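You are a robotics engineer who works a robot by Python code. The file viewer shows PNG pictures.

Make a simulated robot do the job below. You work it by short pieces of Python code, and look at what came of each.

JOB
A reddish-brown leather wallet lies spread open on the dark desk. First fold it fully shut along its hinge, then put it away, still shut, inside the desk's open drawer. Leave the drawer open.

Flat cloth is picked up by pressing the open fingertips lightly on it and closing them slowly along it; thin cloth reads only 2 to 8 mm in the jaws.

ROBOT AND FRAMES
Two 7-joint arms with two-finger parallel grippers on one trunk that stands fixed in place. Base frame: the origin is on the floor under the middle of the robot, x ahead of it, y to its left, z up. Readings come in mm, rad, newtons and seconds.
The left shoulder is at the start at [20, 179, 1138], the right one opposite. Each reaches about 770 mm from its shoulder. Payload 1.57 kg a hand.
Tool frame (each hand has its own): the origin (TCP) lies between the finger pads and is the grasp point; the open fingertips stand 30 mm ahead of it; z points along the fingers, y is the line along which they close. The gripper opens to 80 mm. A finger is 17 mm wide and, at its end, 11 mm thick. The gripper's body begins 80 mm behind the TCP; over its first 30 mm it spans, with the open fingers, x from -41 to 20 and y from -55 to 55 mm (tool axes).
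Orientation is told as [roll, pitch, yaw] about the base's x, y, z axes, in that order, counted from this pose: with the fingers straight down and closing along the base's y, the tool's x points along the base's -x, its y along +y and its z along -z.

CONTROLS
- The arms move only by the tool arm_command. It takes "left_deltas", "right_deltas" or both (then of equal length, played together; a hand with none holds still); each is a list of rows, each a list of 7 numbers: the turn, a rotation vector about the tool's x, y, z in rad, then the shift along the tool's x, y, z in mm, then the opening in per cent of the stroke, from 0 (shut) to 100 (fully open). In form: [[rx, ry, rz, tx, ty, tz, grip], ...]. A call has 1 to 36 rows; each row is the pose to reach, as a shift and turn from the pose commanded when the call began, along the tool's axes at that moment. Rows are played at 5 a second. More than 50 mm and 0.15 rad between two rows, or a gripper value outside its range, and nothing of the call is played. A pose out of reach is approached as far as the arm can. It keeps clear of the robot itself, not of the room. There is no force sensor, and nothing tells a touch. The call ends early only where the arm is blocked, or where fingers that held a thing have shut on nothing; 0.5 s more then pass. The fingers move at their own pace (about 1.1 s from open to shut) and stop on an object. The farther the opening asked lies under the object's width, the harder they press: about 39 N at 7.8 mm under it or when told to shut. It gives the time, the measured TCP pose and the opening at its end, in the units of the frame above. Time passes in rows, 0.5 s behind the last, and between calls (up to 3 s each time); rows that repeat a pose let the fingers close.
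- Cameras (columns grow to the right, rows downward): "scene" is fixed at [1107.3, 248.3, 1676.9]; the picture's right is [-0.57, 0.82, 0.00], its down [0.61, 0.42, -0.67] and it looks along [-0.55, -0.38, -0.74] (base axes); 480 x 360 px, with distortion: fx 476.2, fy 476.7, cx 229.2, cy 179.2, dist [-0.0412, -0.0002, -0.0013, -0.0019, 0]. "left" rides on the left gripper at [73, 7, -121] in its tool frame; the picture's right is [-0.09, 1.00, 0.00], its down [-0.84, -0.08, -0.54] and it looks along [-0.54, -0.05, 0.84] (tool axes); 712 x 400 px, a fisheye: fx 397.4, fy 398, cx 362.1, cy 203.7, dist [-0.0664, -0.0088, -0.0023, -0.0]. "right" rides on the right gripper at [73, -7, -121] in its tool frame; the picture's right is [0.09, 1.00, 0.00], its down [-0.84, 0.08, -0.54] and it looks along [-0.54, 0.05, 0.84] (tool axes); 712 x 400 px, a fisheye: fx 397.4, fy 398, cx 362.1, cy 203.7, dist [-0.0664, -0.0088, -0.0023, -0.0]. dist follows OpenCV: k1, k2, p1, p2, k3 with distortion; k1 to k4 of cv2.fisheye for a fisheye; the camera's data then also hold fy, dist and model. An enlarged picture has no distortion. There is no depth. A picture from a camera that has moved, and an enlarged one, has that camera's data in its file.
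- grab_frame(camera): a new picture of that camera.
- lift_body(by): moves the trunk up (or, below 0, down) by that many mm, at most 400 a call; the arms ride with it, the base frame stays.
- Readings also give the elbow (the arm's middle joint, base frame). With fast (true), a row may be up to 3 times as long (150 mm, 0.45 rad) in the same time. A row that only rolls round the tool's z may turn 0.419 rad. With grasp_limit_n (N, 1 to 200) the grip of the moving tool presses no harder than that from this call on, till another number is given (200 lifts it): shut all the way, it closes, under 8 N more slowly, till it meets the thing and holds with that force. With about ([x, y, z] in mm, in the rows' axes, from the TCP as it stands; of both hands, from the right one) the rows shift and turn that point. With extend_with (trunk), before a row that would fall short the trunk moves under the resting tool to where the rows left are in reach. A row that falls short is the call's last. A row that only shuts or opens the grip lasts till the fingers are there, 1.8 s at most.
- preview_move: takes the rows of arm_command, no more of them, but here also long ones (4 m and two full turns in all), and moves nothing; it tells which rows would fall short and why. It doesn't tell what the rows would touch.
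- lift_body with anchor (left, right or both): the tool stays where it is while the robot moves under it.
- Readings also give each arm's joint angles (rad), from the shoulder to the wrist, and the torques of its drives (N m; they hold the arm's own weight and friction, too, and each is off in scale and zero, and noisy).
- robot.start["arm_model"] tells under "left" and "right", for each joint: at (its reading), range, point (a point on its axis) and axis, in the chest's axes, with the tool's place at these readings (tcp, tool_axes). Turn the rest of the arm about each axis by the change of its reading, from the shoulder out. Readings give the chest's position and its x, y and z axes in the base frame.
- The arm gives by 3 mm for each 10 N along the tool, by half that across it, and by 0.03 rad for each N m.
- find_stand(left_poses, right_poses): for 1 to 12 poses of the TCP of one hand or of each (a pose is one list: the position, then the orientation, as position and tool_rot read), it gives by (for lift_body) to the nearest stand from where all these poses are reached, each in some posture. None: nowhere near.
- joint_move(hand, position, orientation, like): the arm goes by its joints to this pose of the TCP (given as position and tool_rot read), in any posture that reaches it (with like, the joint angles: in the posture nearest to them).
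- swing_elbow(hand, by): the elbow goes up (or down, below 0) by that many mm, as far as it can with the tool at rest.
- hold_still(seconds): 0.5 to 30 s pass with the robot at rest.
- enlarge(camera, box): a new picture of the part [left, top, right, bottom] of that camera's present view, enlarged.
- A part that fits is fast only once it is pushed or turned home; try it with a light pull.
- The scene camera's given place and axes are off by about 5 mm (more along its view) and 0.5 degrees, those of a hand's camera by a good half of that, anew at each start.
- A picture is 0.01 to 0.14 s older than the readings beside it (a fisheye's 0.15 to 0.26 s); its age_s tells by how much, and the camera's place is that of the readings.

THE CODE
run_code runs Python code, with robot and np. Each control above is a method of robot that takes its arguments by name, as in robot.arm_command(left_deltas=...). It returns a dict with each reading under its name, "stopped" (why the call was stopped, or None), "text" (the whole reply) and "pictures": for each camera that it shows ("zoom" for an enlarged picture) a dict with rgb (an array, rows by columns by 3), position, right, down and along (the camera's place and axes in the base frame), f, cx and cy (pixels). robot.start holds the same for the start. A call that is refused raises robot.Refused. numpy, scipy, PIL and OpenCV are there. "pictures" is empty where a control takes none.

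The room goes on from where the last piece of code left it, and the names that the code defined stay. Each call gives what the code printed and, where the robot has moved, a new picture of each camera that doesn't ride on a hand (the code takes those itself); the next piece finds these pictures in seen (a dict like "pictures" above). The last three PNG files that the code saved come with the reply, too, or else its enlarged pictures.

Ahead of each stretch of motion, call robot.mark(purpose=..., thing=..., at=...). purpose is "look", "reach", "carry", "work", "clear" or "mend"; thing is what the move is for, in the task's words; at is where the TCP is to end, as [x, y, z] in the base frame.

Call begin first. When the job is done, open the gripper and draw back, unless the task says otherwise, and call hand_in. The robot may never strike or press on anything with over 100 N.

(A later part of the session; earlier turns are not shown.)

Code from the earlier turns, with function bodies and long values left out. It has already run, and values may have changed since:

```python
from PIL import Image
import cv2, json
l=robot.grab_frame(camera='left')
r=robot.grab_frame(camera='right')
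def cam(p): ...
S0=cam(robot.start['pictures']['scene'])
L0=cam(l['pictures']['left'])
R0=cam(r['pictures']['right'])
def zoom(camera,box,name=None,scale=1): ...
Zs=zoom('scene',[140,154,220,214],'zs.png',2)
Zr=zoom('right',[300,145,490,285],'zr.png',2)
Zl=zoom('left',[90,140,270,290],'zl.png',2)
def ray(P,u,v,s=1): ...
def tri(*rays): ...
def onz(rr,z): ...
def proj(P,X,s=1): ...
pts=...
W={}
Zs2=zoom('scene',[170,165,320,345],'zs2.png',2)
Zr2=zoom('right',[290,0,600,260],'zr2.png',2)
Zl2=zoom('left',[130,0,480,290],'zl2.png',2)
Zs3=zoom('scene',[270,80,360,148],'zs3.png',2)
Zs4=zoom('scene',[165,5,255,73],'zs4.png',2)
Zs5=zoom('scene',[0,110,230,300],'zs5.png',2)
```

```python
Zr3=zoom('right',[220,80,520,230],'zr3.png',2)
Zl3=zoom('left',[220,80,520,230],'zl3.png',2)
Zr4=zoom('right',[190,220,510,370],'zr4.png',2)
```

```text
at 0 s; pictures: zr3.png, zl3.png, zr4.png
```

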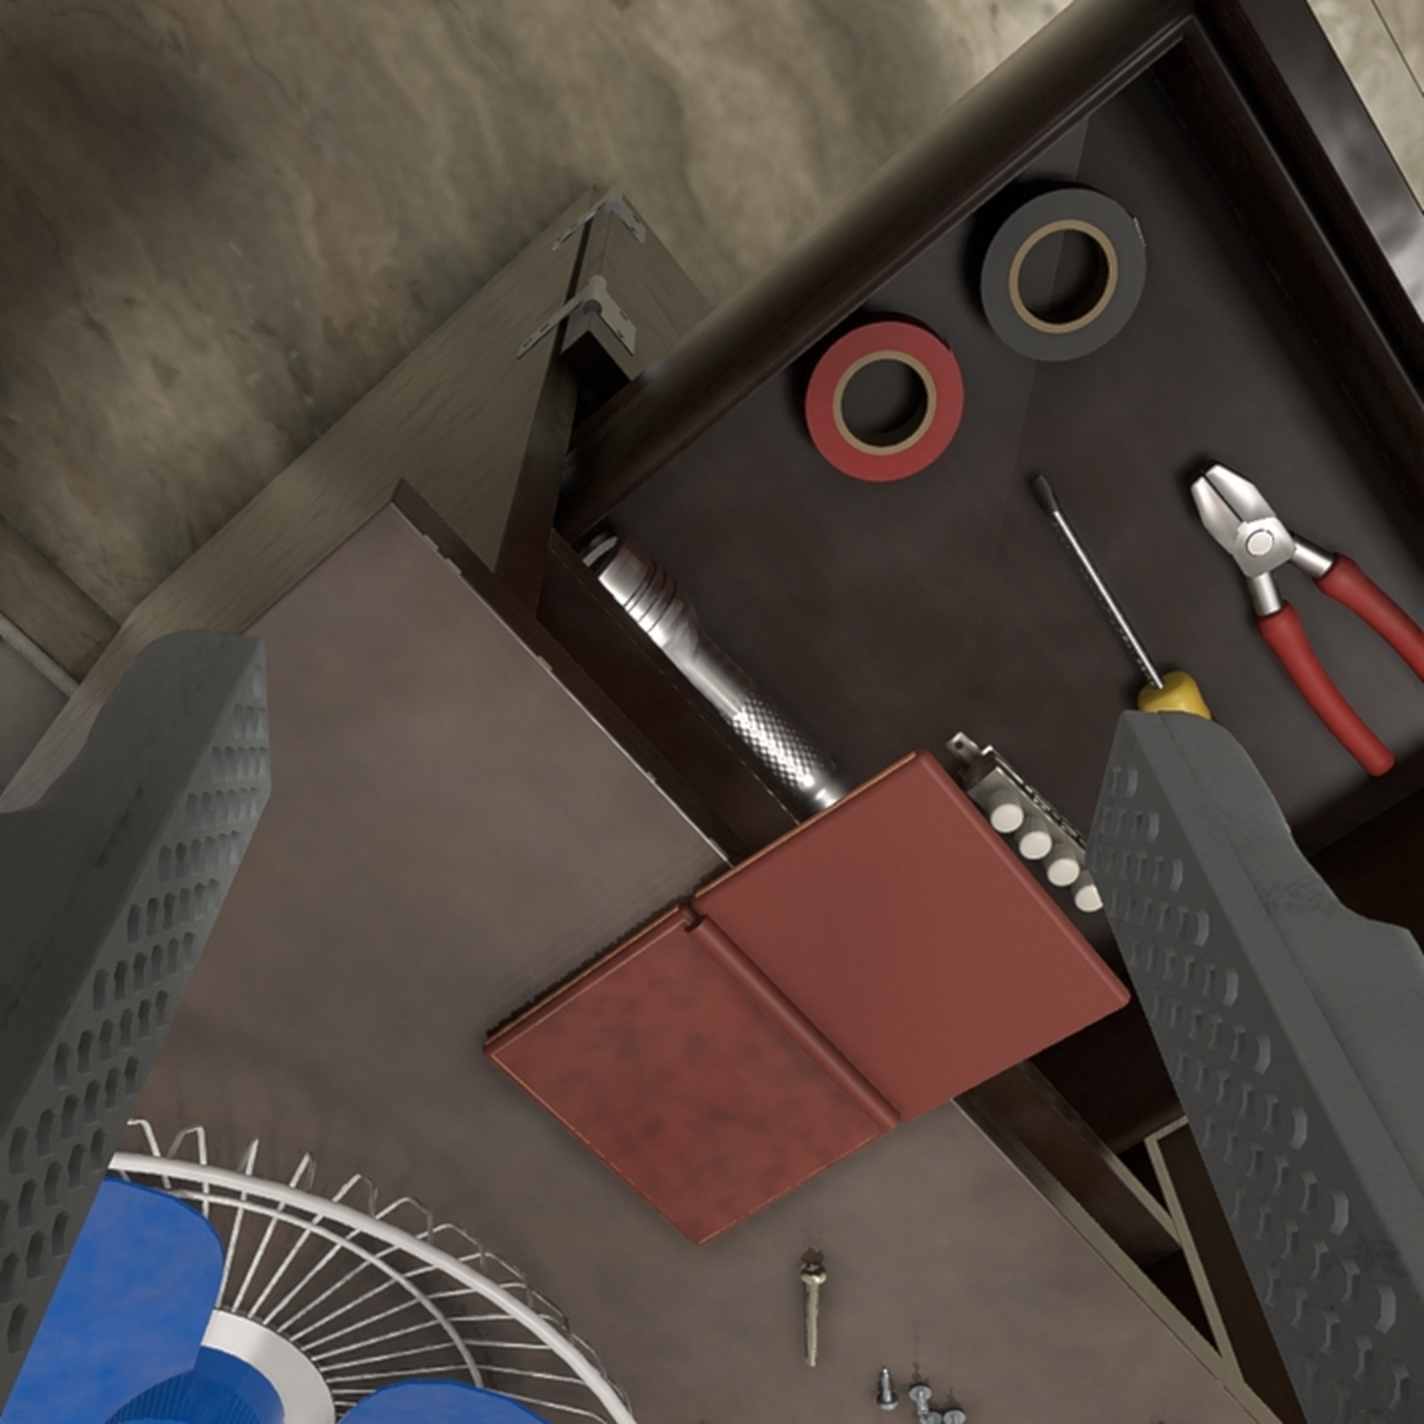

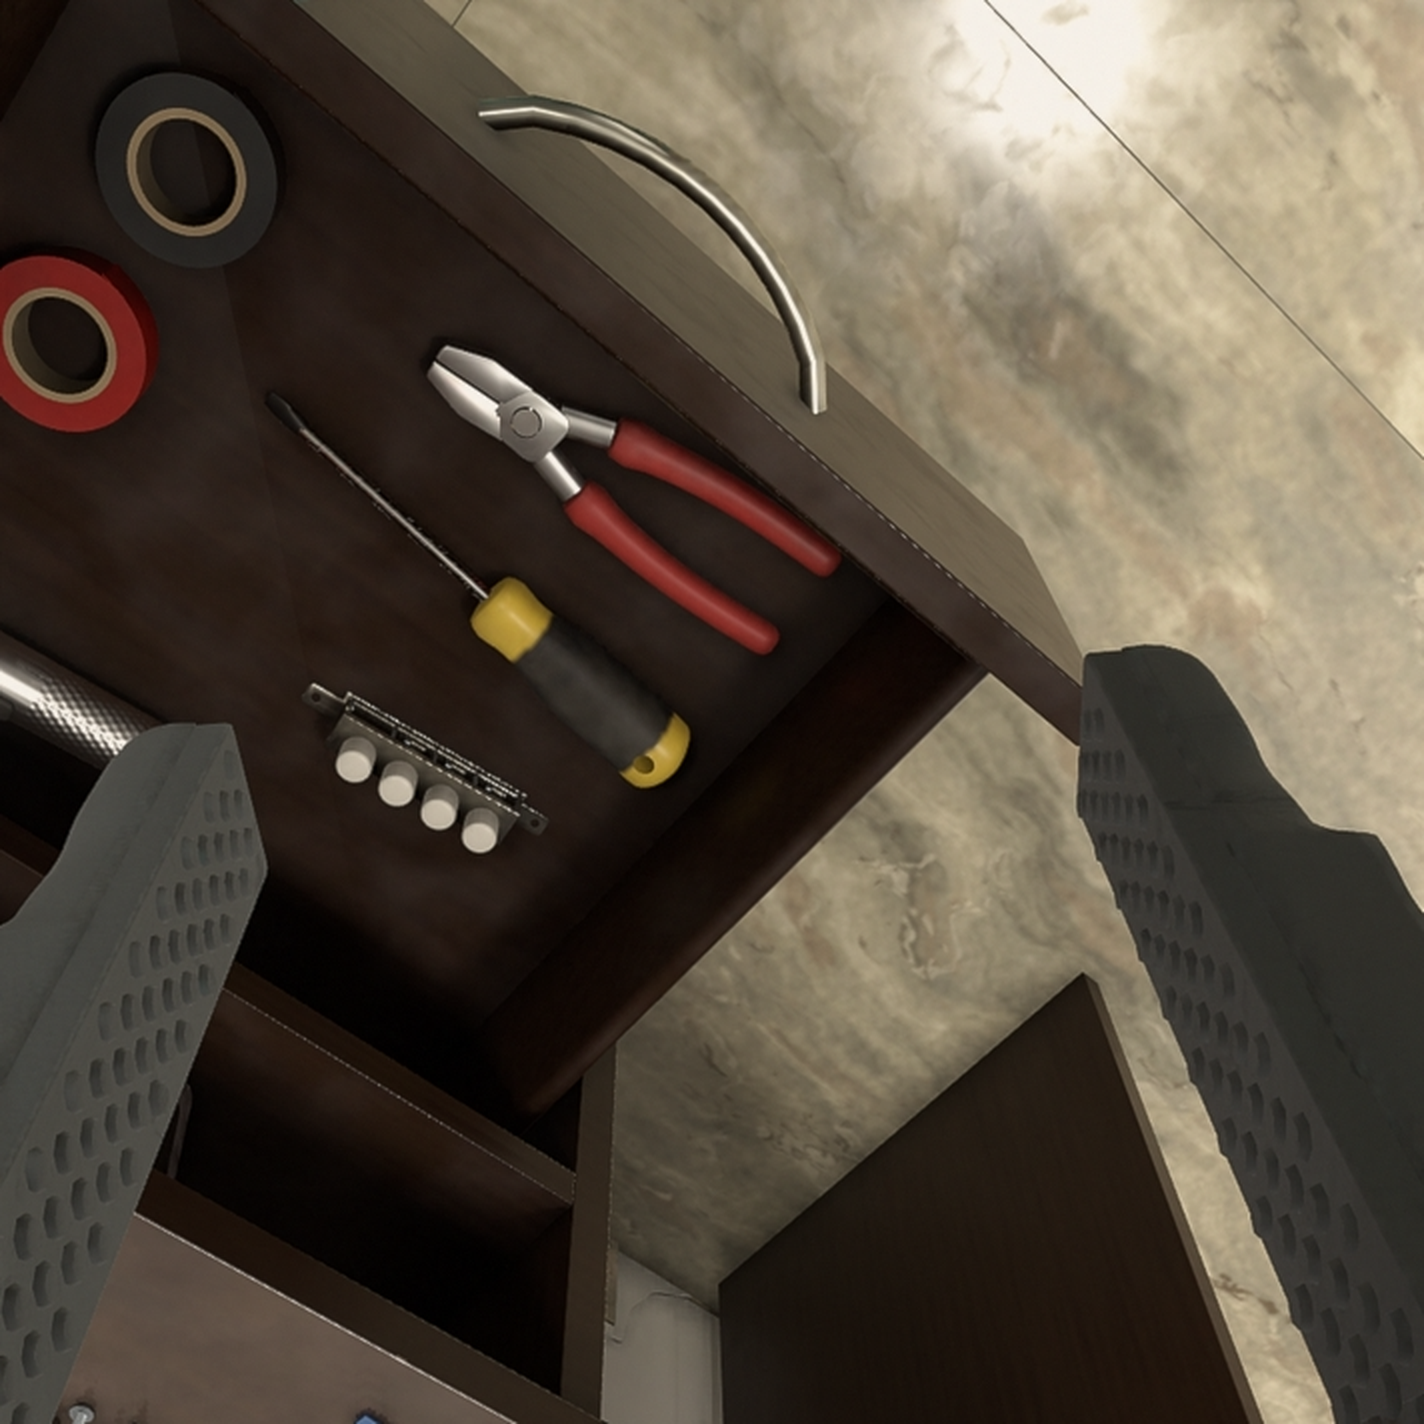

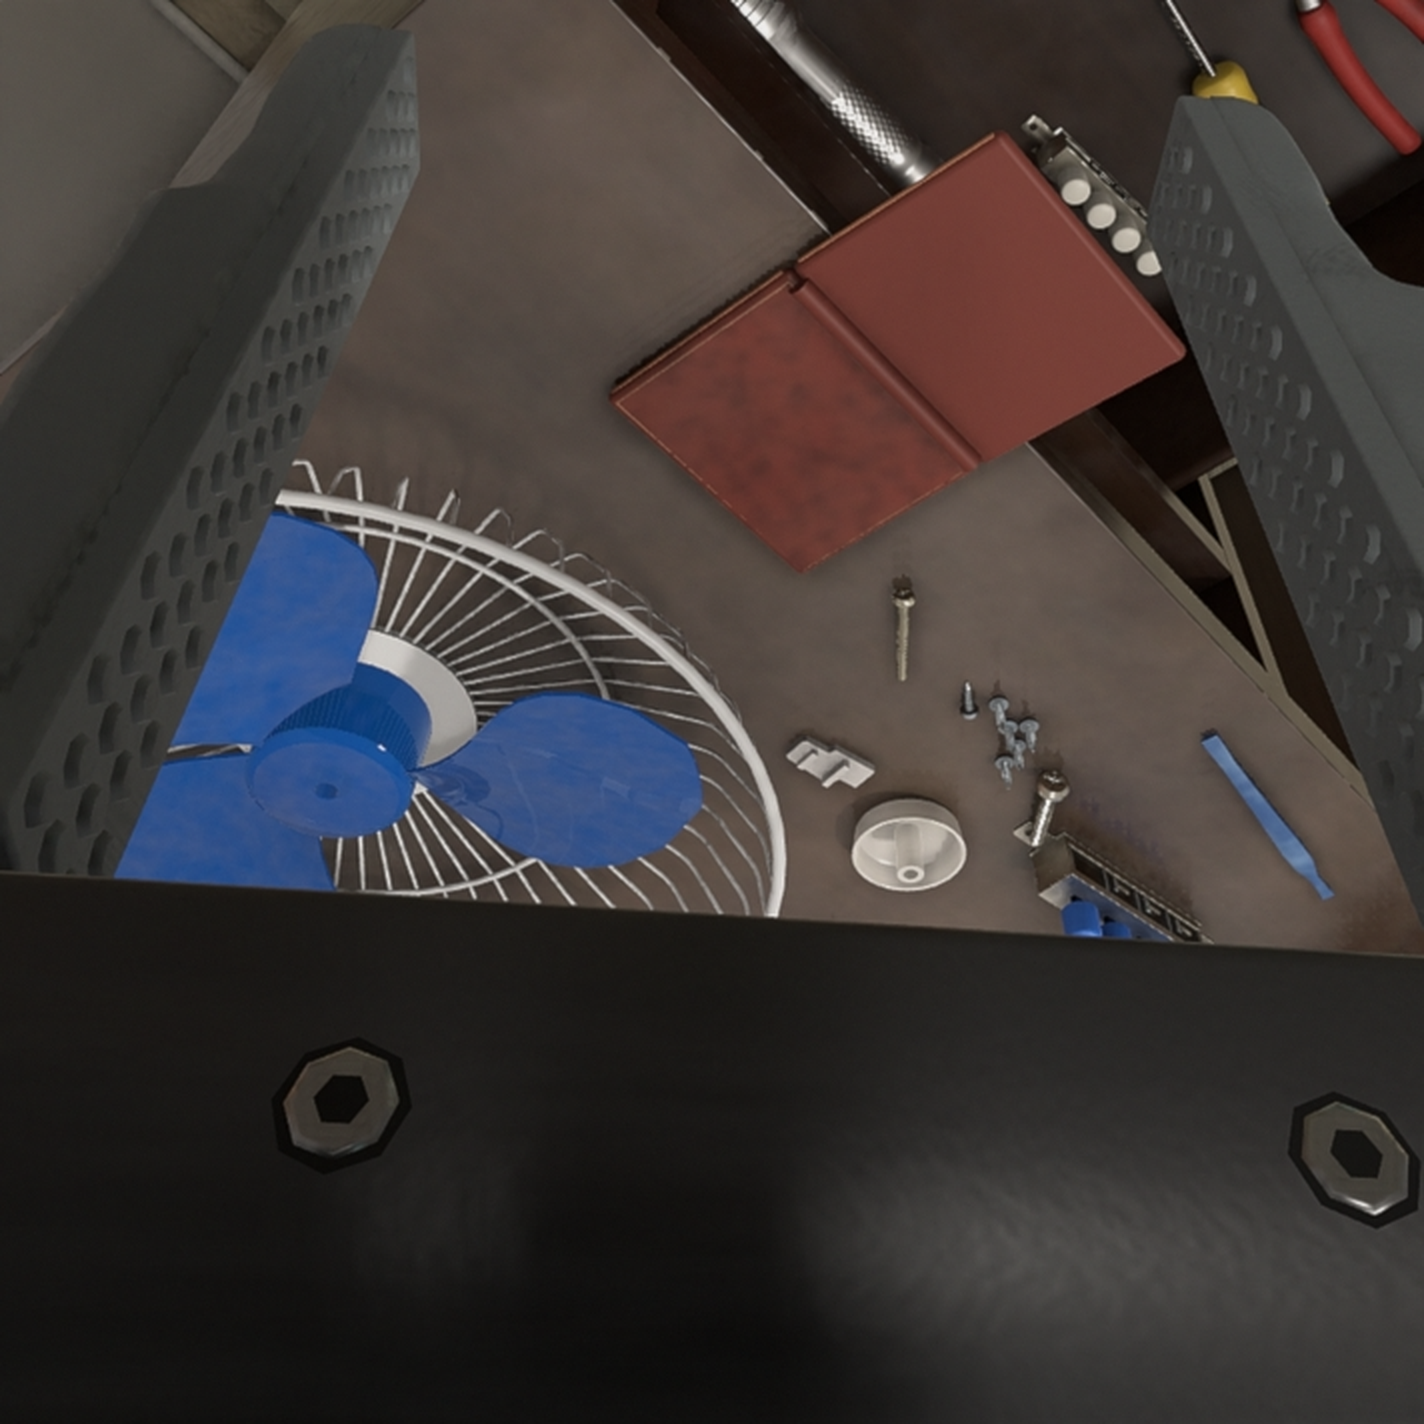

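```python
from scipy.spatial.transform import Rotation as Rot, Slerp
from scipy.optimize import least_squares
R_down=np.diag([-1.,1,-1])
def rpy2R(rpy): return Rot.from_euler('xyz',rpy).as_matrix()@R_down
def R2rpy(R): return Rot.from_matrix(R@R_down.T).as_euler('xyz')
def pose_of(res,h): return np.array(res[h+'_position'],float), rpy2R(res[h+'_tool_rot'])
PL0=pose_of(robot.start,'left'); PR0=pose_of(robot.start,'right')
for Z in (Zs,Zs2,Zs3,Zs4,Zs5,S0): Z['cam']='scene'
for Z in (Zr,Zr2,Zr3,Zr4,R0): Z['cam']='right'
for Z in (Zl,Zl2,Zl3,L0): Z['cam']='left'
CI={'scene':0,'left':1,'right':2}
def corr(P,c=None):
    c=CAL if c is None else c
    k=CI[P['cam']]; t=c[6*k:6*k+3]; w=c[6*k+3:6*k+6]
    M=np.stack([P['right'],P['down'],P['along']],1)
    U,_,Vt=np.linalg.svd(M); M=U@Vt
    Q=dict(P); Q['position']=np.array(P['position'])+M@t
    M2=M@Rot.from_rotvec(w).as_matrix()
    Q['right'],Q['down'],Q['along']=M2.T
    return Q
obs={
'A':[(Zs,103,249),(Zr,160,806),(Zl,296,851)],
'B':[(Zs,133,575),(Zr,505,1119)],
'C':[(Zs,787,140),(Zr,876,305),(Zl,558,333)],
'D':[(Zs,858,460),(Zr,1215,710)],
'Hf':[(Zs,438,202),(Zr,497,590),(Zl,432,622)],
'Hn':[(Zs,490,510),(Zr,828,920)],
'screw':[(Zs,241,692),(Zr,695,1165)],
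'red':[(Zs2,359,263),(Zr2,458,643),(Zl2,547,545)],
'black':[(Zs2,460,255),(Zr2,602,540),(Zl2,639,419)],
'plier':[(Zs2,507,412),(Zr2,762,757),(Zl2,887,601)],
'dfo':[(Zs2,552,45),(Zr2,746,222),(Zl2,447,60)],
'dfi':[(Zs2,534,47),(Zr2,709,255),(Zl2,425,101)],
'dno':[(Zs2,714,538),(Zr2,1201,1045)],
'dni':[(Zs2,695,541),(Zr2,1171,1062)],
'b1':[(Zs2,315,459),(Zr2,556,978),(Zl2,762,851)],
'b2':[(Zs2,321,483),(Zr2,580,1001),(Zl2,793,868)],
'b3':[(Zs2,328,508),(Zr2,602,1022),(Zl2,823,886)],
'b4':[(Zs2,335,532),(Zr2,624,1043),(Zl2,853,904)],
'sdtip':[(Zs2,411,342),(Zr2,583,703),(Zl2,702,583)],
'floor':[(Zr2,791,201),(Zl2,1004,66)],
'blue1':[(Zs2,242,358),(Zl2,766,1333),(Zr4,1209,738)],
'blue2':[(Zs2,248,540),(Zr4,1329,897)],
'screw2':[(Zs2,135,341),(Zl2,646,1391),(Zr4,1052,784)],
'corner':[(Zs5,717,109),(Zr3,391,501)],
'hub':[(Zs5,332,298),(Zr4,326,791)],
'knob':[(Zs5,537,517),(Zr4,910,874)],
}
def tp(P,v): return P[0]+P[1]@np.array(v,float)
known=[(Zs3,237,488,PL0,[-1,-1]),(Zs3,273,449,PL0,[1,-1]),(Zs3,581,637,PL0,[-1,1]),
(Zs4,287,534,PR0,[-1,-1]),(Zs4,327,504,PR0,[1,-1]),(Zs4,567,648,PR0,[-1,1]),
(Zr3,264,640,PR0,[1,-1]),(Zr3,271,790,PR0,[-1,-1]),(Zr3,1123,711,PR0,[1,1]),(Zr3,1086,856,PR0,[-1,1]),
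(Zl3,232,724,PL0,[1,-1]),(Zl3,268,868,PL0,[-1,-1]),(Zl3,1085,655,PL0,[1,1]),(Zl3,1078,806,PL0,[-1,1])]
CAL=np.zeros(18)
def BA(obs,known,x0=None,verbose=True):
    names=list(obs)
    X0=np.array([tri(*[ray(corr(P),u,v,2) for P,u,v in obs[n]])[0] for n in names])
    def res(x):
        c=x[:18]; f=x[18:21]; X=x[21:].reshape(-1,3); out=[]
        cache={}
        def C(P):
            if id(P) not in cache: cache[id(P)]=corr(P,c)
            return cache[id(P)]
        for n,xx in zip(names,X):
            for P,u,v in obs[n]:
                s=4 if n in('C','D','Hf','Hn') else 1.5
                out+=list((proj(C(P),xx,2)[0]-[u,v])/s)
            if n=='floor': out.append(xx[2]/2)
        for P,u,v,T,sg in known:
            out+=list((proj(C(P),tp(T,[sg[0]*f[0],sg[1]*f[1],f[2]]),2)[0]-[u,v])/4)
        out+=list(c/np.array([4,4,7,.008,.008,.008]+[2.5,2.5,2.5,.005,.005,.005]*2))
        out+=list((f-[8,40,30])/[1,0.5,1])
        return np.array(out)
    s=least_squares(res,np.r_[CAL,8,40,30,X0.ravel()],loss='soft_l1',x_scale='jac')
    Wn=dict(zip(names,s.x[21:].reshape(-1,3)))
    if verbose:
        print(s.x[:18].reshape(3,6), s.x[18:21], 'cost',s.cost, len(s.fun))
        print(s.fun[-21-2*len(known):])
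    return s.x[:18],Wn
CAL,W=BA(obs,known)
for n in W: print(n,W[n],tri(*[ray(corr(P),u,v,2) for P,u,v in obs[n]])[1])
```

```text
[[ 3.068  0.941 12.042  0.009  0.011 -0.003]
 [-1.393 -0.016  1.075 -0.     0.005 -0.002]
 [-2.503 -0.32   2.108 -0.003 -0.006  0.001]] [ 7.999 40.772 29.468] cost 17.472715822502266 184
[-0.016  0.152 -0.015 -0.157 -0.34  -0.065 -0.245  0.084 -0.176 -0.106 -0.094 -0.085  0.341 -0.201  0.239  0.115 -0.167  0.171 -0.146  0.05  -0.045
 -0.021 -0.135 -0.188  0.079  0.044 -0.017 -0.186  0.767  0.235  1.72   1.148  1.407 -0.347 -0.557 -0.006  0.43  -0.082  0.973 -0.451 -1.001 -0.128
  0.843 -0.507 -1.107  0.254 -0.001  1.545 -0.532]
A [ 511.747 -394.957  755.658] [0.2, 0.2, 0.1]
B [ 578.451 -328.943  755.477] [0.2, 0.2]
C [ 403.465 -289.421  759.905] [0.4, 0.3, 0.2]
D [ 471.506 -221.202  761.015] [0.2, 0.2]
Hf [ 460.979 -341.568  757.377] [0.5, 0.6, 0.9]
Hn [ 524.072 -277.425  758.023] [0.3, 0.3]
screw [ 588.51  -291.862  753.491] [0.3, 0.3]
red [ 392.749 -271.249  467.284] [0.4, 0.2, 0.6]
black [ 339.918 -211.406  465.922] [0.1, 0.2, 0.1]
plier [ 437.146 -105.907  461.28 ] [0.2, 0.4, 0.5]
dfo [ 211.064 -213.843  593.371] [0.4, 0.3, 0.2]
dfi [ 221.491 -224.307  594.659] [0.2, 0.2, 0.2]
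dno [513.441  88.368 592.599] [0.1, 0.1]
dni [523.347  78.391 593.115] [1.0, 1.0]
b1 [ 561.395 -191.566  485.449] [0.9, 1.1, 0.2]
b2 [ 573.964 -176.16   485.496] [0.2, 0.9, 0.8]
b3 [ 586.729 -161.058  484.936] [0.4, 0.6, 0.5]
b4 [ 599.163 -145.869  485.456] [0.2, 0.3, 0.2]
sdtip [ 421.209 -201.371  452.575] [0.9, 0.9, 0.1]
floor [190.161 -20.851   0.152] [0.6, 0.6]
blue1 [ 652.735 -165.339  751.621] [0.2, 0.4, 0.4]
blue2 [741.776 -92.604 751.864] [0.1, 0.1]
screw2 [ 679.931 -221.545  755.317] [0.2, 0.3, 0.4]
corner [ 354.11  -425.331  747.842] [0.3, 0.3]
hub [ 671.502 -491.619  786.45 ] [0.6, 0.6]
knob [ 717.649 -272.654  771.483] [0.1, 0.1]
at 0 s; pictures: none, as the robot has not moved
```

```python
eu=W['dno']-W['dfo']; eu[2]=0; eu/=np.linalg.norm(eu); en=np.array([eu[1],-eu[0],0]); ez=np.array([0,0,1.])
print(eu,np.degrees(np.arctan2(eu[1],eu[0])))
O=W['corner'].copy(); O[2]=0
def D(x): x=np.array(x)-O; return np.array([x@eu,x@en,x[2]])
def B(u,n,z): return O+u*eu+n*en+z*ez
for n in W: print(n,D(W[n]))
def pz(P,u,v,z): return D(onz(ray(corr(P),u,v,2),z))
print('edge')
for P,u,v in [(Zs,483,0),(Zs,512,180),(Zs,576,540),(Zs,603,714),(Zr,105,0),(Zr,560,490),(Zr,925,880),(Zr,1420,1402),(Zl,0,281),(Zl,445,525),(Zl,1253,973),(Zl,1420,1068)]:
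    print(P['cam'],pz(P,u,v,748.5))
Za=zoom('right',[345,170,395,220],'za.png',2)
Zb=zoom('scene',[170,186,214,208],'zb.png',2)
Zc=zoom('left',[105,170,165,245],'zc.png',2)
```

```text
[0.707 0.707 0.   ] 44.98433854292333
A [132.969  89.952 755.658]
B [226.814  90.415 755.477]
C [130.986 -61.24  759.905]
D [227.336 -61.391 761.015]
Hf [134.802  16.301 757.377]
Hn [224.771  15.535 758.023]
screw [260.142  71.298 753.491]
red [136.253 -81.668 467.284]
black [ 141.189 -161.342  465.922]
plier [ 284.536 -167.229  461.28 ]
dfo [  48.327 -250.707  593.371]
dfi [  48.306 -235.934  594.659]
dno [ 475.836 -250.707  592.599]
dni [ 475.789 -236.646  593.115]
b1 [311.865 -18.81  485.449]
b2 [331.646 -20.821 485.496]
b3 [351.35  -22.479 484.936]
b4 [370.882 -24.432 485.456]
sdtip [ 205.78  -110.974  452.575]
floor [ 169.971 -401.987    0.152]
blue1 [395.009  27.21  751.621]
blue2 [509.405  38.709 751.864]
screw2 [374.512  86.19  755.317]
corner [  0.      0.    747.842]
hub [177.632 271.254 786.45 ]
knob [365.061 149.002 771.483]
edge
scene [ 63.757  -1.473 748.5  ]
scene [121.615  -0.944 748.5  ]
scene [227.936  -1.214 748.5  ]
scene [275.066  -0.543 748.5  ]
right [ 23.466  -0.411 748.5  ]
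right [131.155   0.177 748.5  ]
right [235.279   0.353 748.5  ]
right [410.316  -0.365 748.5  ]
left [ 49.207   1.003 748.5  ]
left [127.033   0.514 748.5  ]
left [300.825   0.667 748.5  ]
left [343.704   1.326 748.5  ]
at 0 s; pictures: za.png, zb.png, zc.png
```

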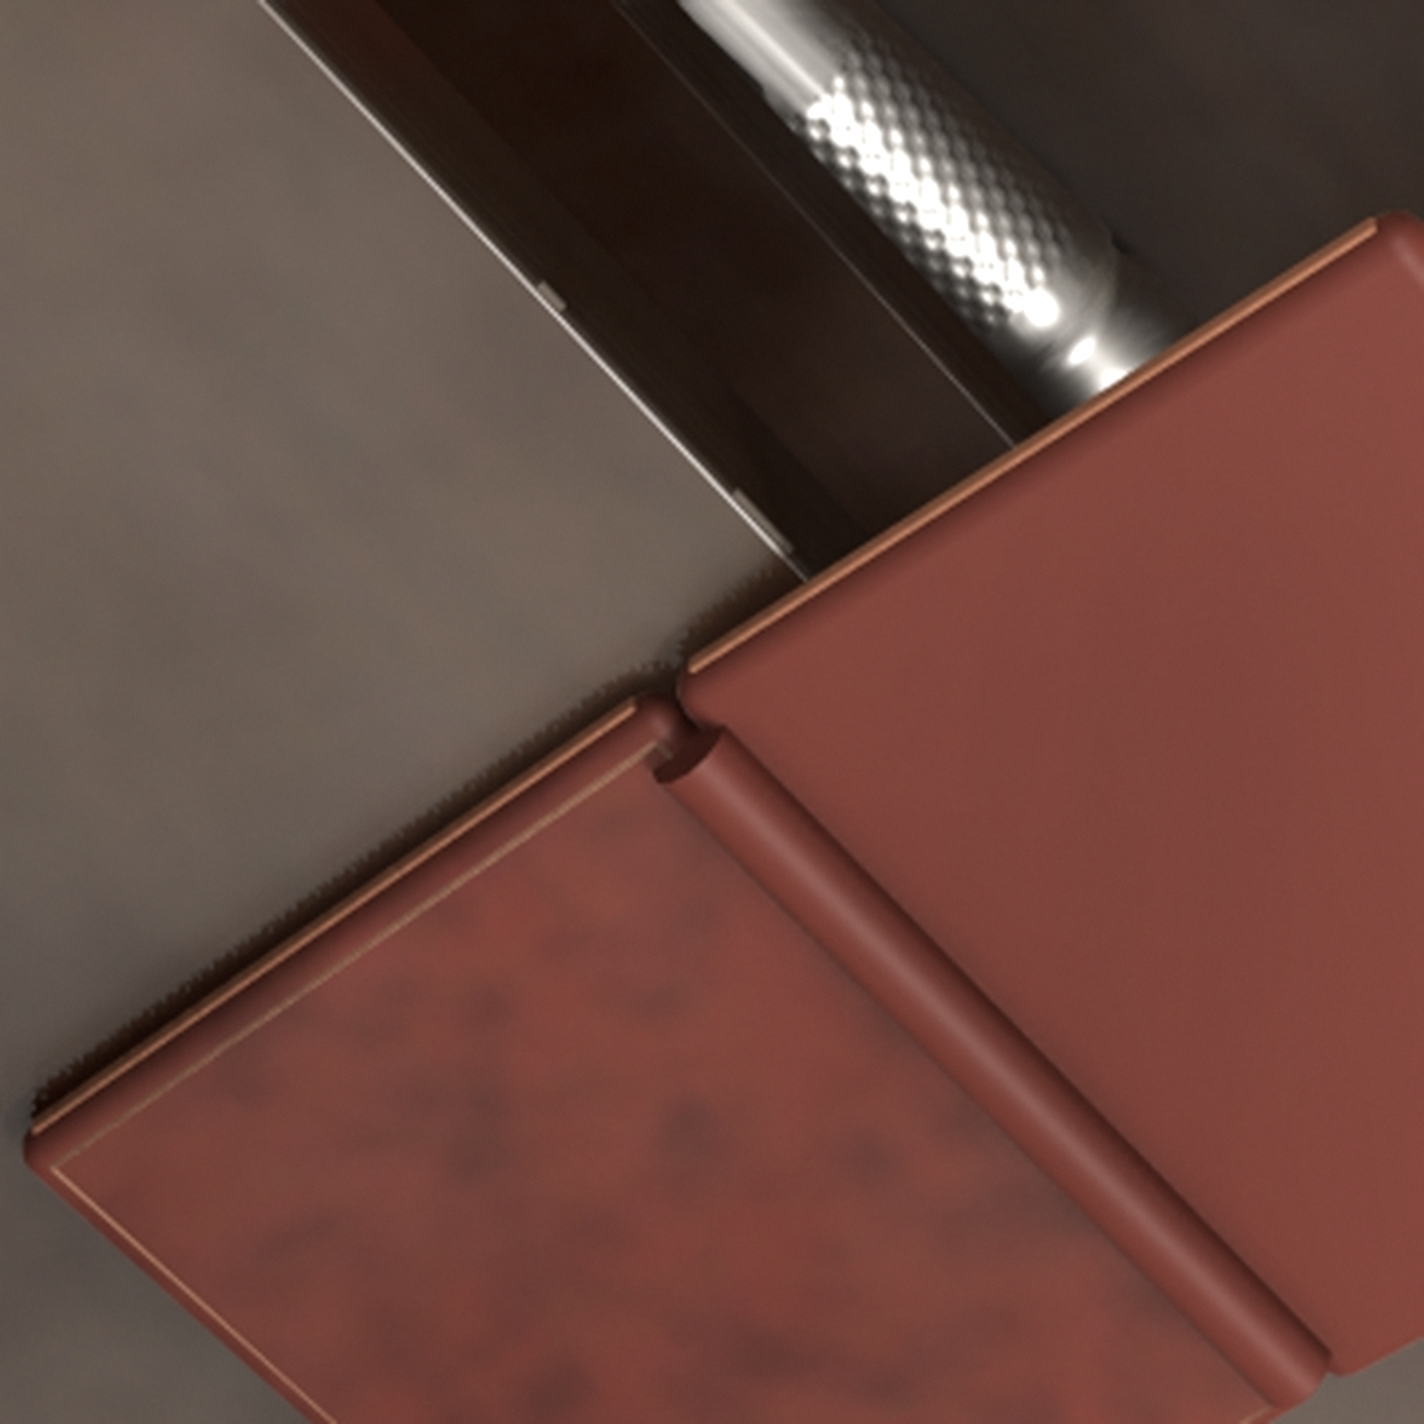

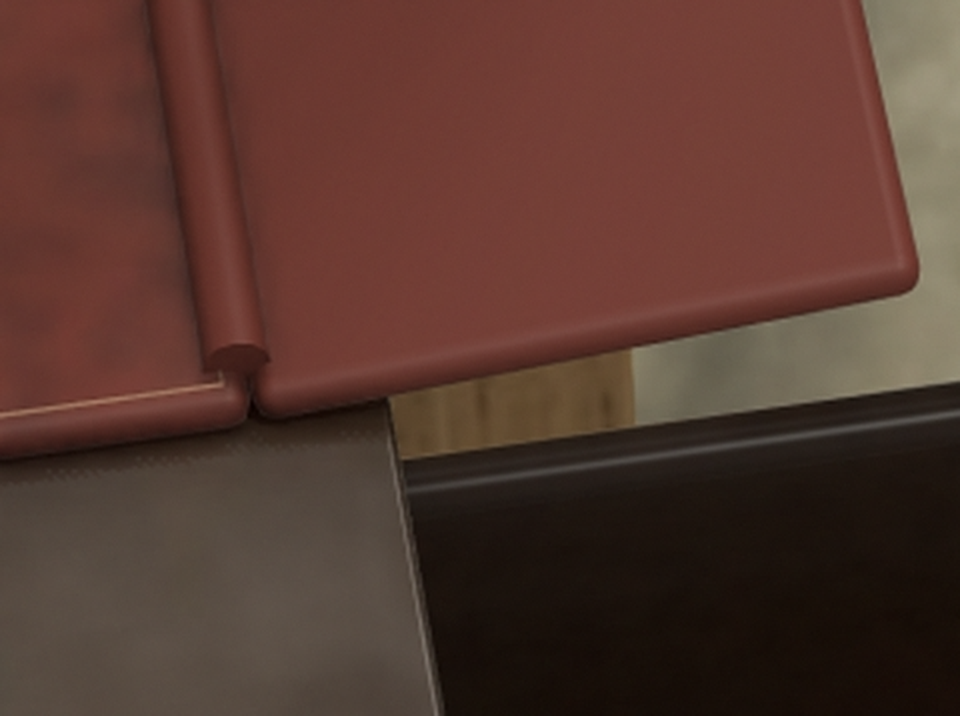

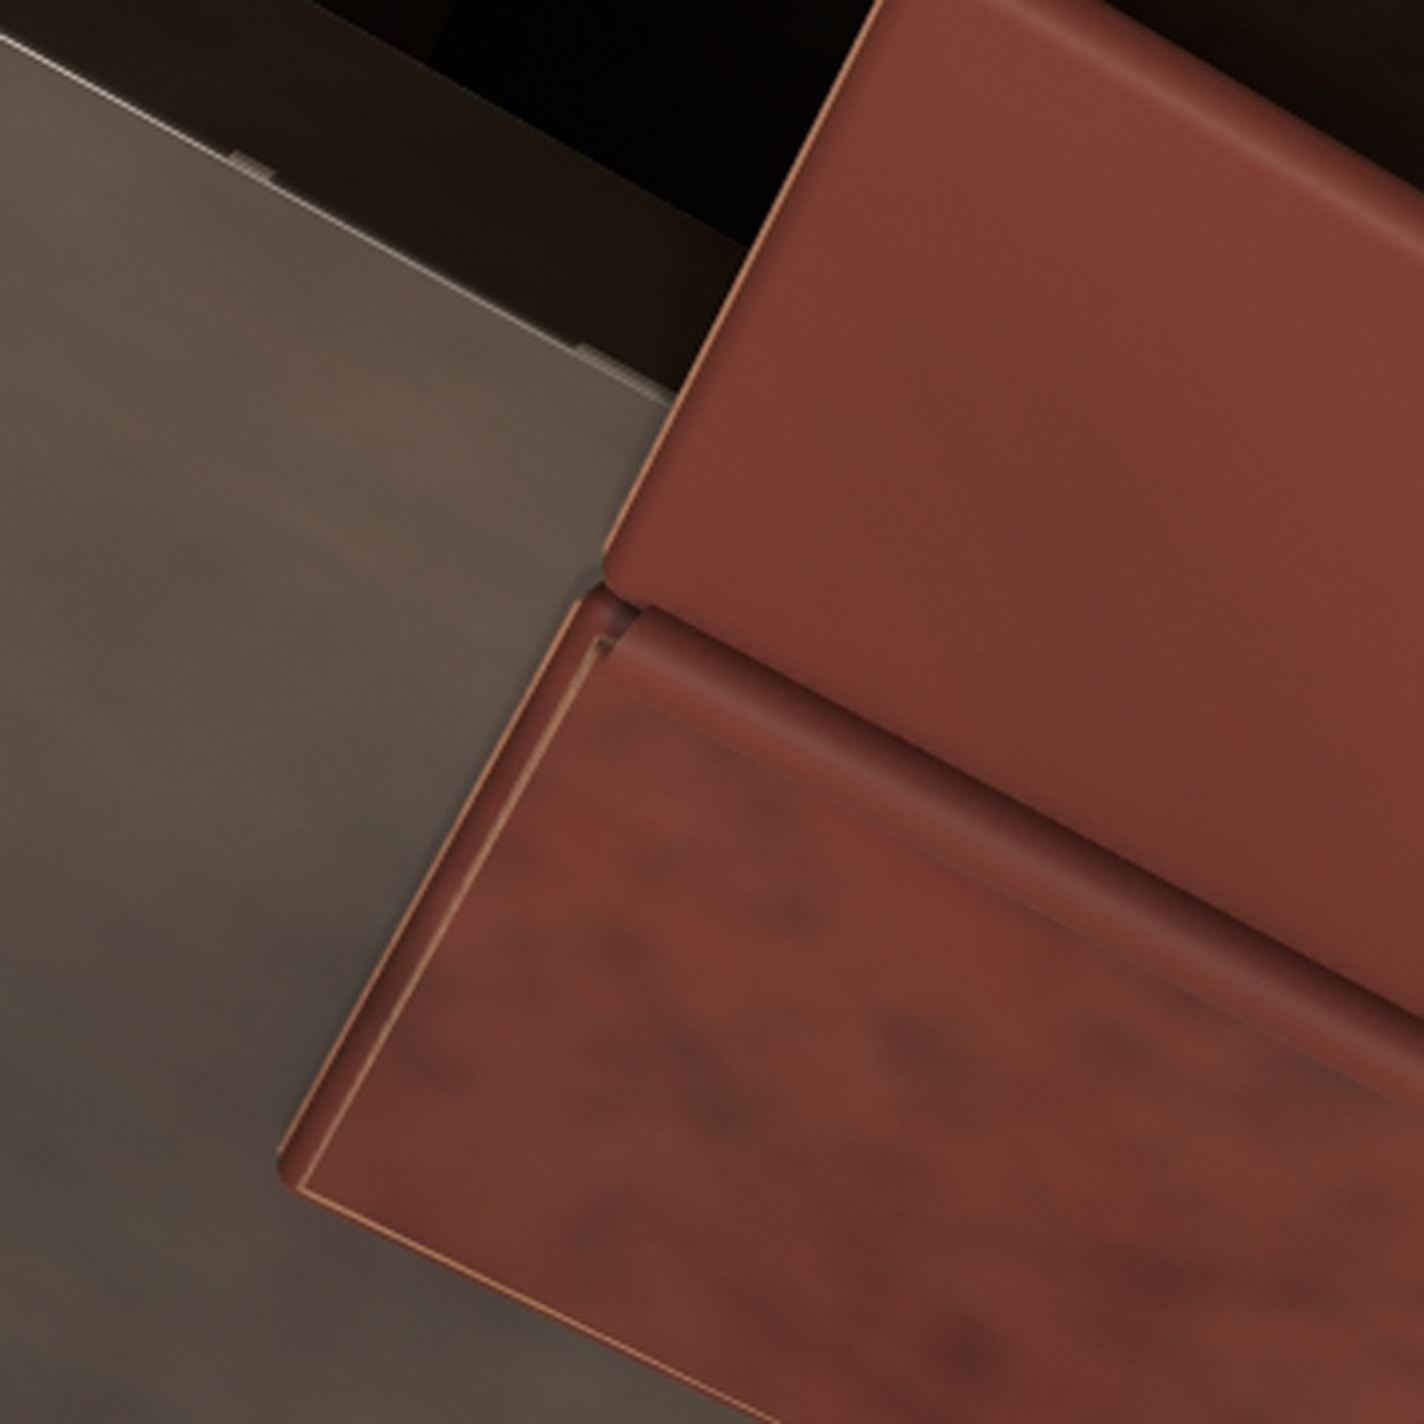

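```python
def ortho(P,z,ur,nr,s=3,gain=1.0):
    us=np.arange(ur[0],ur[1],1/s); ns=np.arange(nr[0],nr[1],1/s)
    U,N=np.meshgrid(us,ns)
    X=O+U.reshape(-1,1)*eu+N.reshape(-1,1)*en+z*ez
    uv=proj(corr(P),X).reshape(U.shape+(2,)).astype(np.float32)
    im=cv2.remap(P['rgb'],uv[...,0],uv[...,1],cv2.INTER_CUBIC)
    im=(255*(im/255.)**(1/gain)).astype(np.uint8).copy()
    for u in range(int(np.ceil(ur[0]/50))*50,ur[1],50):
        x=int((u-ur[0])*s); cv2.line(im,(x,0),(x,im.shape[0]),(0,255,0),1); cv2.putText(im,str(u),(x+2,14),0,0.5,(255,255,0),1)
    for n in range(int(np.ceil(nr[0]/50))*50,nr[1],50):
        y=int((n-nr[0])*s); cv2.line(im,(0,y),(im.shape[1],y),(0,255,0),1); cv2.putText(im,str(n),(2,y-2),0,0.5,(255,255,0),1)
    return im
Image.fromarray(ortho(Zl2,452,(50,460),(-250,80),3,1.6)).save('o1.png')
# fan rim
rim=[(Zs5,p) for p in [(576,240),(560,180),(520,138),(450,106),(370,96),(280,106),(180,148),(100,215),(55,310),(80,405),(170,462),(270,477),(400,450),(500,385),(560,308)]]+[(Zr4,p) for p in [(285,497),(400,515),(500,552),(600,602),(700,688),(760,775),(779,860)]]+[(Zl,p) for p in [(0,1124),(200,1185),(400,1272),(520,1340)]]
def f(x): return [np.hypot(*(pz(P,*p,x[2])[:2]-x[:2]))-x[3] for P,p in rim]
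s=least_squares(f,[178,271,800,150]); print('rim',s.x,np.round(s.fun,1))
# lower knees of the grille wires
for z in (760,770,780,790):
    print(z,[round(float(np.hypot(*(pz(P,u,v,z)[:2]-s.x[:2]))),0) for P,u,v in [(Zl,165,1043),(Zl,248,1068),(Zl,325,1093),(Zl,400,1126),(Zr4,355,468),(Zr4,405,479),(Zr4,455,492),(Zr4,500,511),(Zs5,355,480),(Zs5,381,472),(Zs5,408,462)]])
# desk top thickness / shelf: intersect with plane n=0
def pn(P,u,v,n):
    o,d=ray(corr(P),u,v,2); t=(n-(o-O)@en)/(d@en); return D(o+t*d)
print('under edge',pn(Zl,100,247,0),pn(Zl,470,457,0),pn(Zr3,401,479,0),'top',pn(Zl,0,281,0))
print('shelf',pn(Zl,475,128,0),pn(Zl,516,103,0),pn(Zl3,573,1203,0))
# drawer inner
print('drawer wall corner',D(tri(ray(corr(Zs2),531,110,2),ray(corr(Zr2),706,332,2))[0]),D(tri(ray(corr(Zs2),662,534,2),ray(corr(Zr2),1094,988,2))[0]))
print('floor edge',pz(Zs2,500,205,448),pz(Zs2,280,236,448))
Zw=zoom('right',[0,0,200,220],'zw.png',1)
Zw2=zoom('scene',[0,0,240,180],'zw2.png',2)
```

```text
rim [177.886 271.049 816.031 162.865] [-0.1  1.3  0.8  0.1 -0.2  1.  -0.9 -1.5 -0.6  0.7  0.2  1.7  1.8 -1.6 -1.2  0.6  1.5  0.1  0.4 -0.9 -0.3 -0.3 -0.1 -0.6 -0.9 -0.8]
760 [124.0, 123.0, 123.0, 122.0, 129.0, 129.0, 129.0, 129.0, 132.0, 131.0, 131.0]
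770 [137.0, 136.0, 137.0, 136.0, 138.0, 137.0, 138.0, 137.0, 139.0, 139.0, 139.0]
780 [150.0, 150.0, 150.0, 150.0, 147.0, 146.0, 147.0, 146.0, 147.0, 147.0, 147.0]
790 [163.0, 163.0, 164.0, 164.0, 155.0, 155.0, 156.0, 155.0, 155.0, 155.0, 155.0]
under edge [ 52.941   0.    729.55 ] [120.925  -0.    729.624] [  0.01   0.   730.97] top [ 49.679   0.    749.554]
shelf [ 69.971  -0.    637.149] [ 70.084   0.    620.691] [449.402  -0.    636.452]
drawer wall corner [  77.317 -229.13   553.819] [ 447.478 -229.872  553.087]
floor edge [  84.882 -206.906  448.   ] [ 83.619 -25.564 448.   ]
at 0 s; pictures: o1.png, zw.png, zw2.png
```

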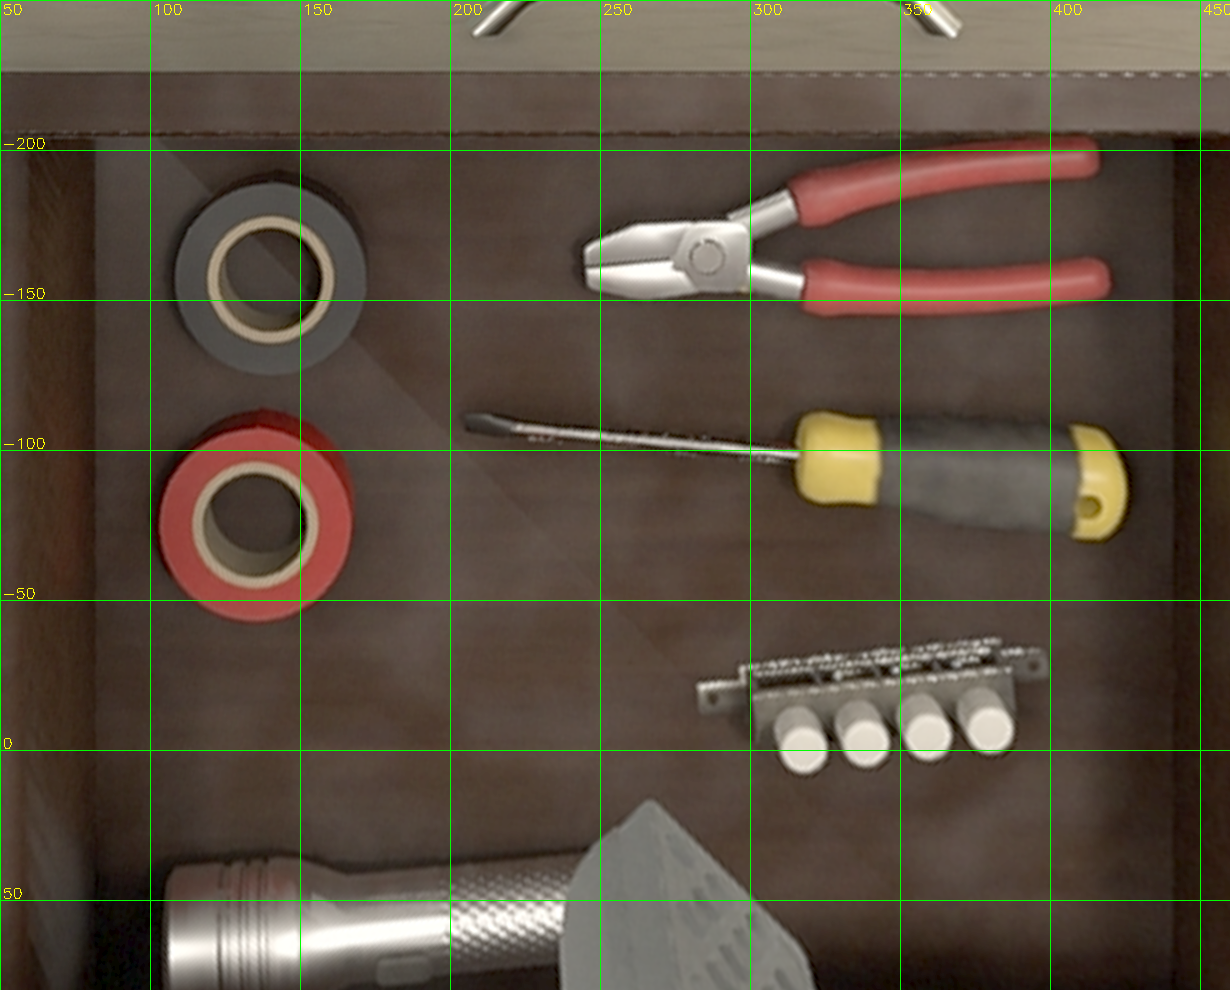

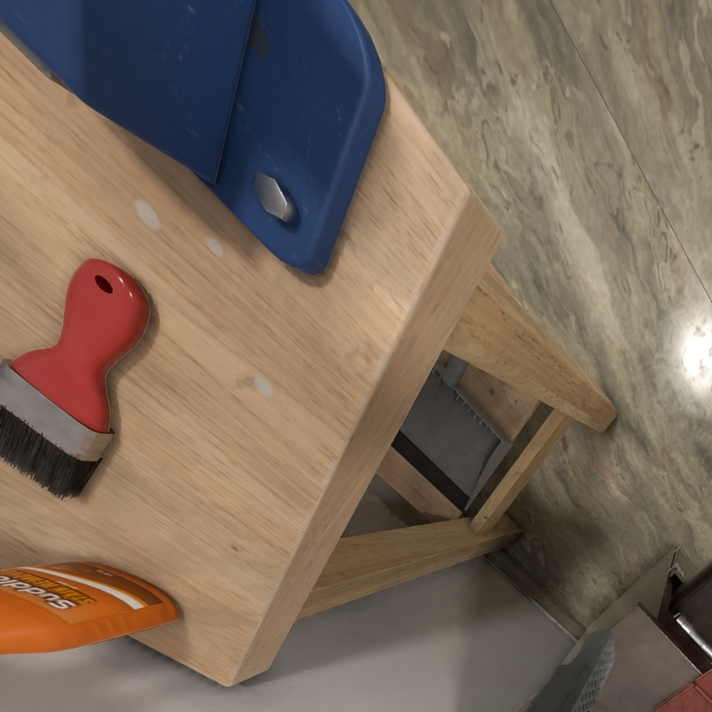

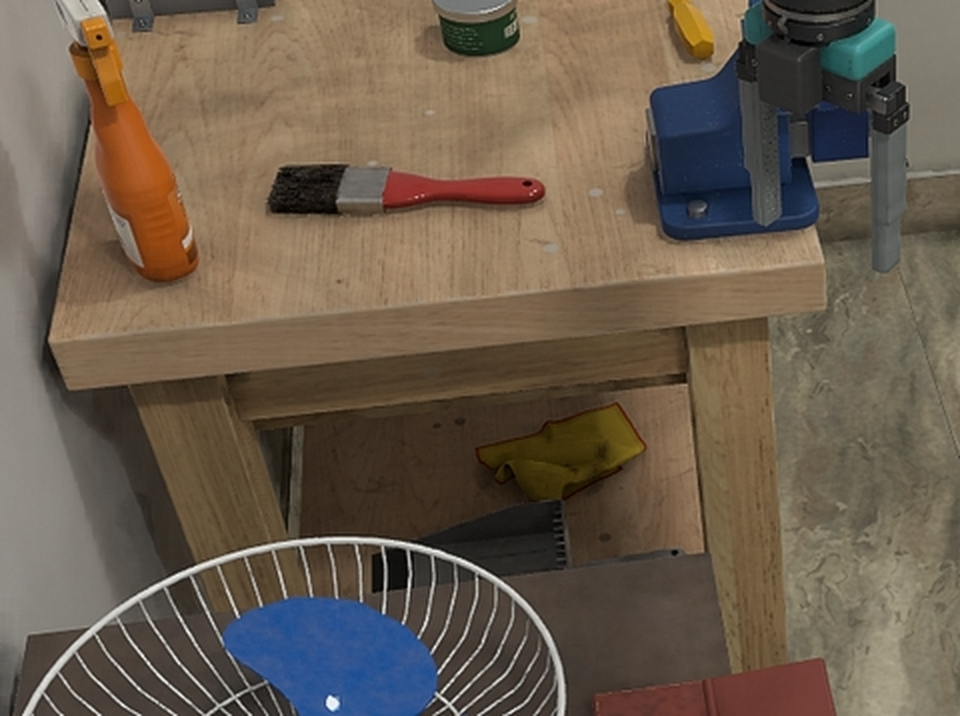

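```python
Zw['cam']='right'; Zw2['cam']='scene'
for nm,a,b in [('bench corner',(Zs4,440,630,2),(Zw,472,191,1)),('bolt',(Zs4,103,480,2),(Zw,271,195,1)),('brush hole',(Zw2,527,184,2),(Zw,103,284,1))]:
    x,e=tri(ray(corr(a[0]),*a[1:]),ray(corr(b[0]),*b[1:])); print(nm,x,D(x),e)
print('right elbow',D(robot.start['right_elbow']),'right tcp',D(robot.start['right_position']),'left tcp',D(robot.start['left_position']))
Zv=zoom('scene',[150,0,250,75],'zv.png',2); Zv['cam']='scene'
Zv2=zoom('left',[0,0,200,120],'zv2.png',1); Zv2['cam']='left'
Zv3=zoom('right',[0,0,330,60],'zv3.png',1); Zv3['cam']='right'
def Rth(th,yaw=0):
    t=np.radians(th); z=np.cos(t)*en-np.sin(t)*ez; x=-eu
    return Rot.from_rotvec([0,0,np.radians(yaw)]).as_matrix()@np.stack([x,np.cross(z,x),z],1)
def pose6(p,R): return [float(v) for v in list(p)+list(R2rpy(R))]
def tip_pose(u,n,z,th,off=(0,0,30),yaw=0):
    R=Rth(th,yaw); return B(u,n,z)-R@np.array(off,float),R
tests={'pre':tip_pose(180,-45,730,35),'top':tip_pose(180,10,820,45),'hook':tip_pose(180,110,760,55),'grasp':tip_pose(180,-3,756,3),
'place55':tip_pose(224,-30,495,55),'end55':tip_pose(224,-85,460,55),'end45':tip_pose(224,-85,460,45),'place45':tip_pose(224,-35,490,45)}
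for k,v in tests.items():
    print(k,robot.find_stand(left_poses=[pose6(*v)])['text'],'| R:',robot.find_stand(right_poses=[pose6(*v)])['text'])
print(robot.find_stand(left_poses=[pose6(*v) for v in tests.values()])['text'])
```

```text
bench corner [  72.834 -525.166  798.878] [-269.521 -128.224  798.878] [0.5, 0.5]
bolt [  93.932 -637.047  821.223] [-333.688  -34.177  821.223] [0.2, 0.2]
brush hole [ 139.641 -781.264  813.517] [-403.308  100.14   813.517] [0.2, 0.2]
right elbow [-230.689 -168.964 1118.6  ] right tcp [   0.768  -91.034 1028.3  ] left tcp [ 257.254 -282.164  987.3  ]
pre by: -100.0 | R: by: 0.0
top by: -100.0 | R: by: 0.0
hook by: None | R: by: -100.0
grasp by: None | R: by: -100.0
place55 by: None | R: by: -100.0
end55 by: None | R: by: -100.0
end45 by: None | R: by: -100.0
place45 by: None | R: by: -100.0
by: None
at 0 s; pictures: scene, zv.png, zv2.png, zv3.png
```

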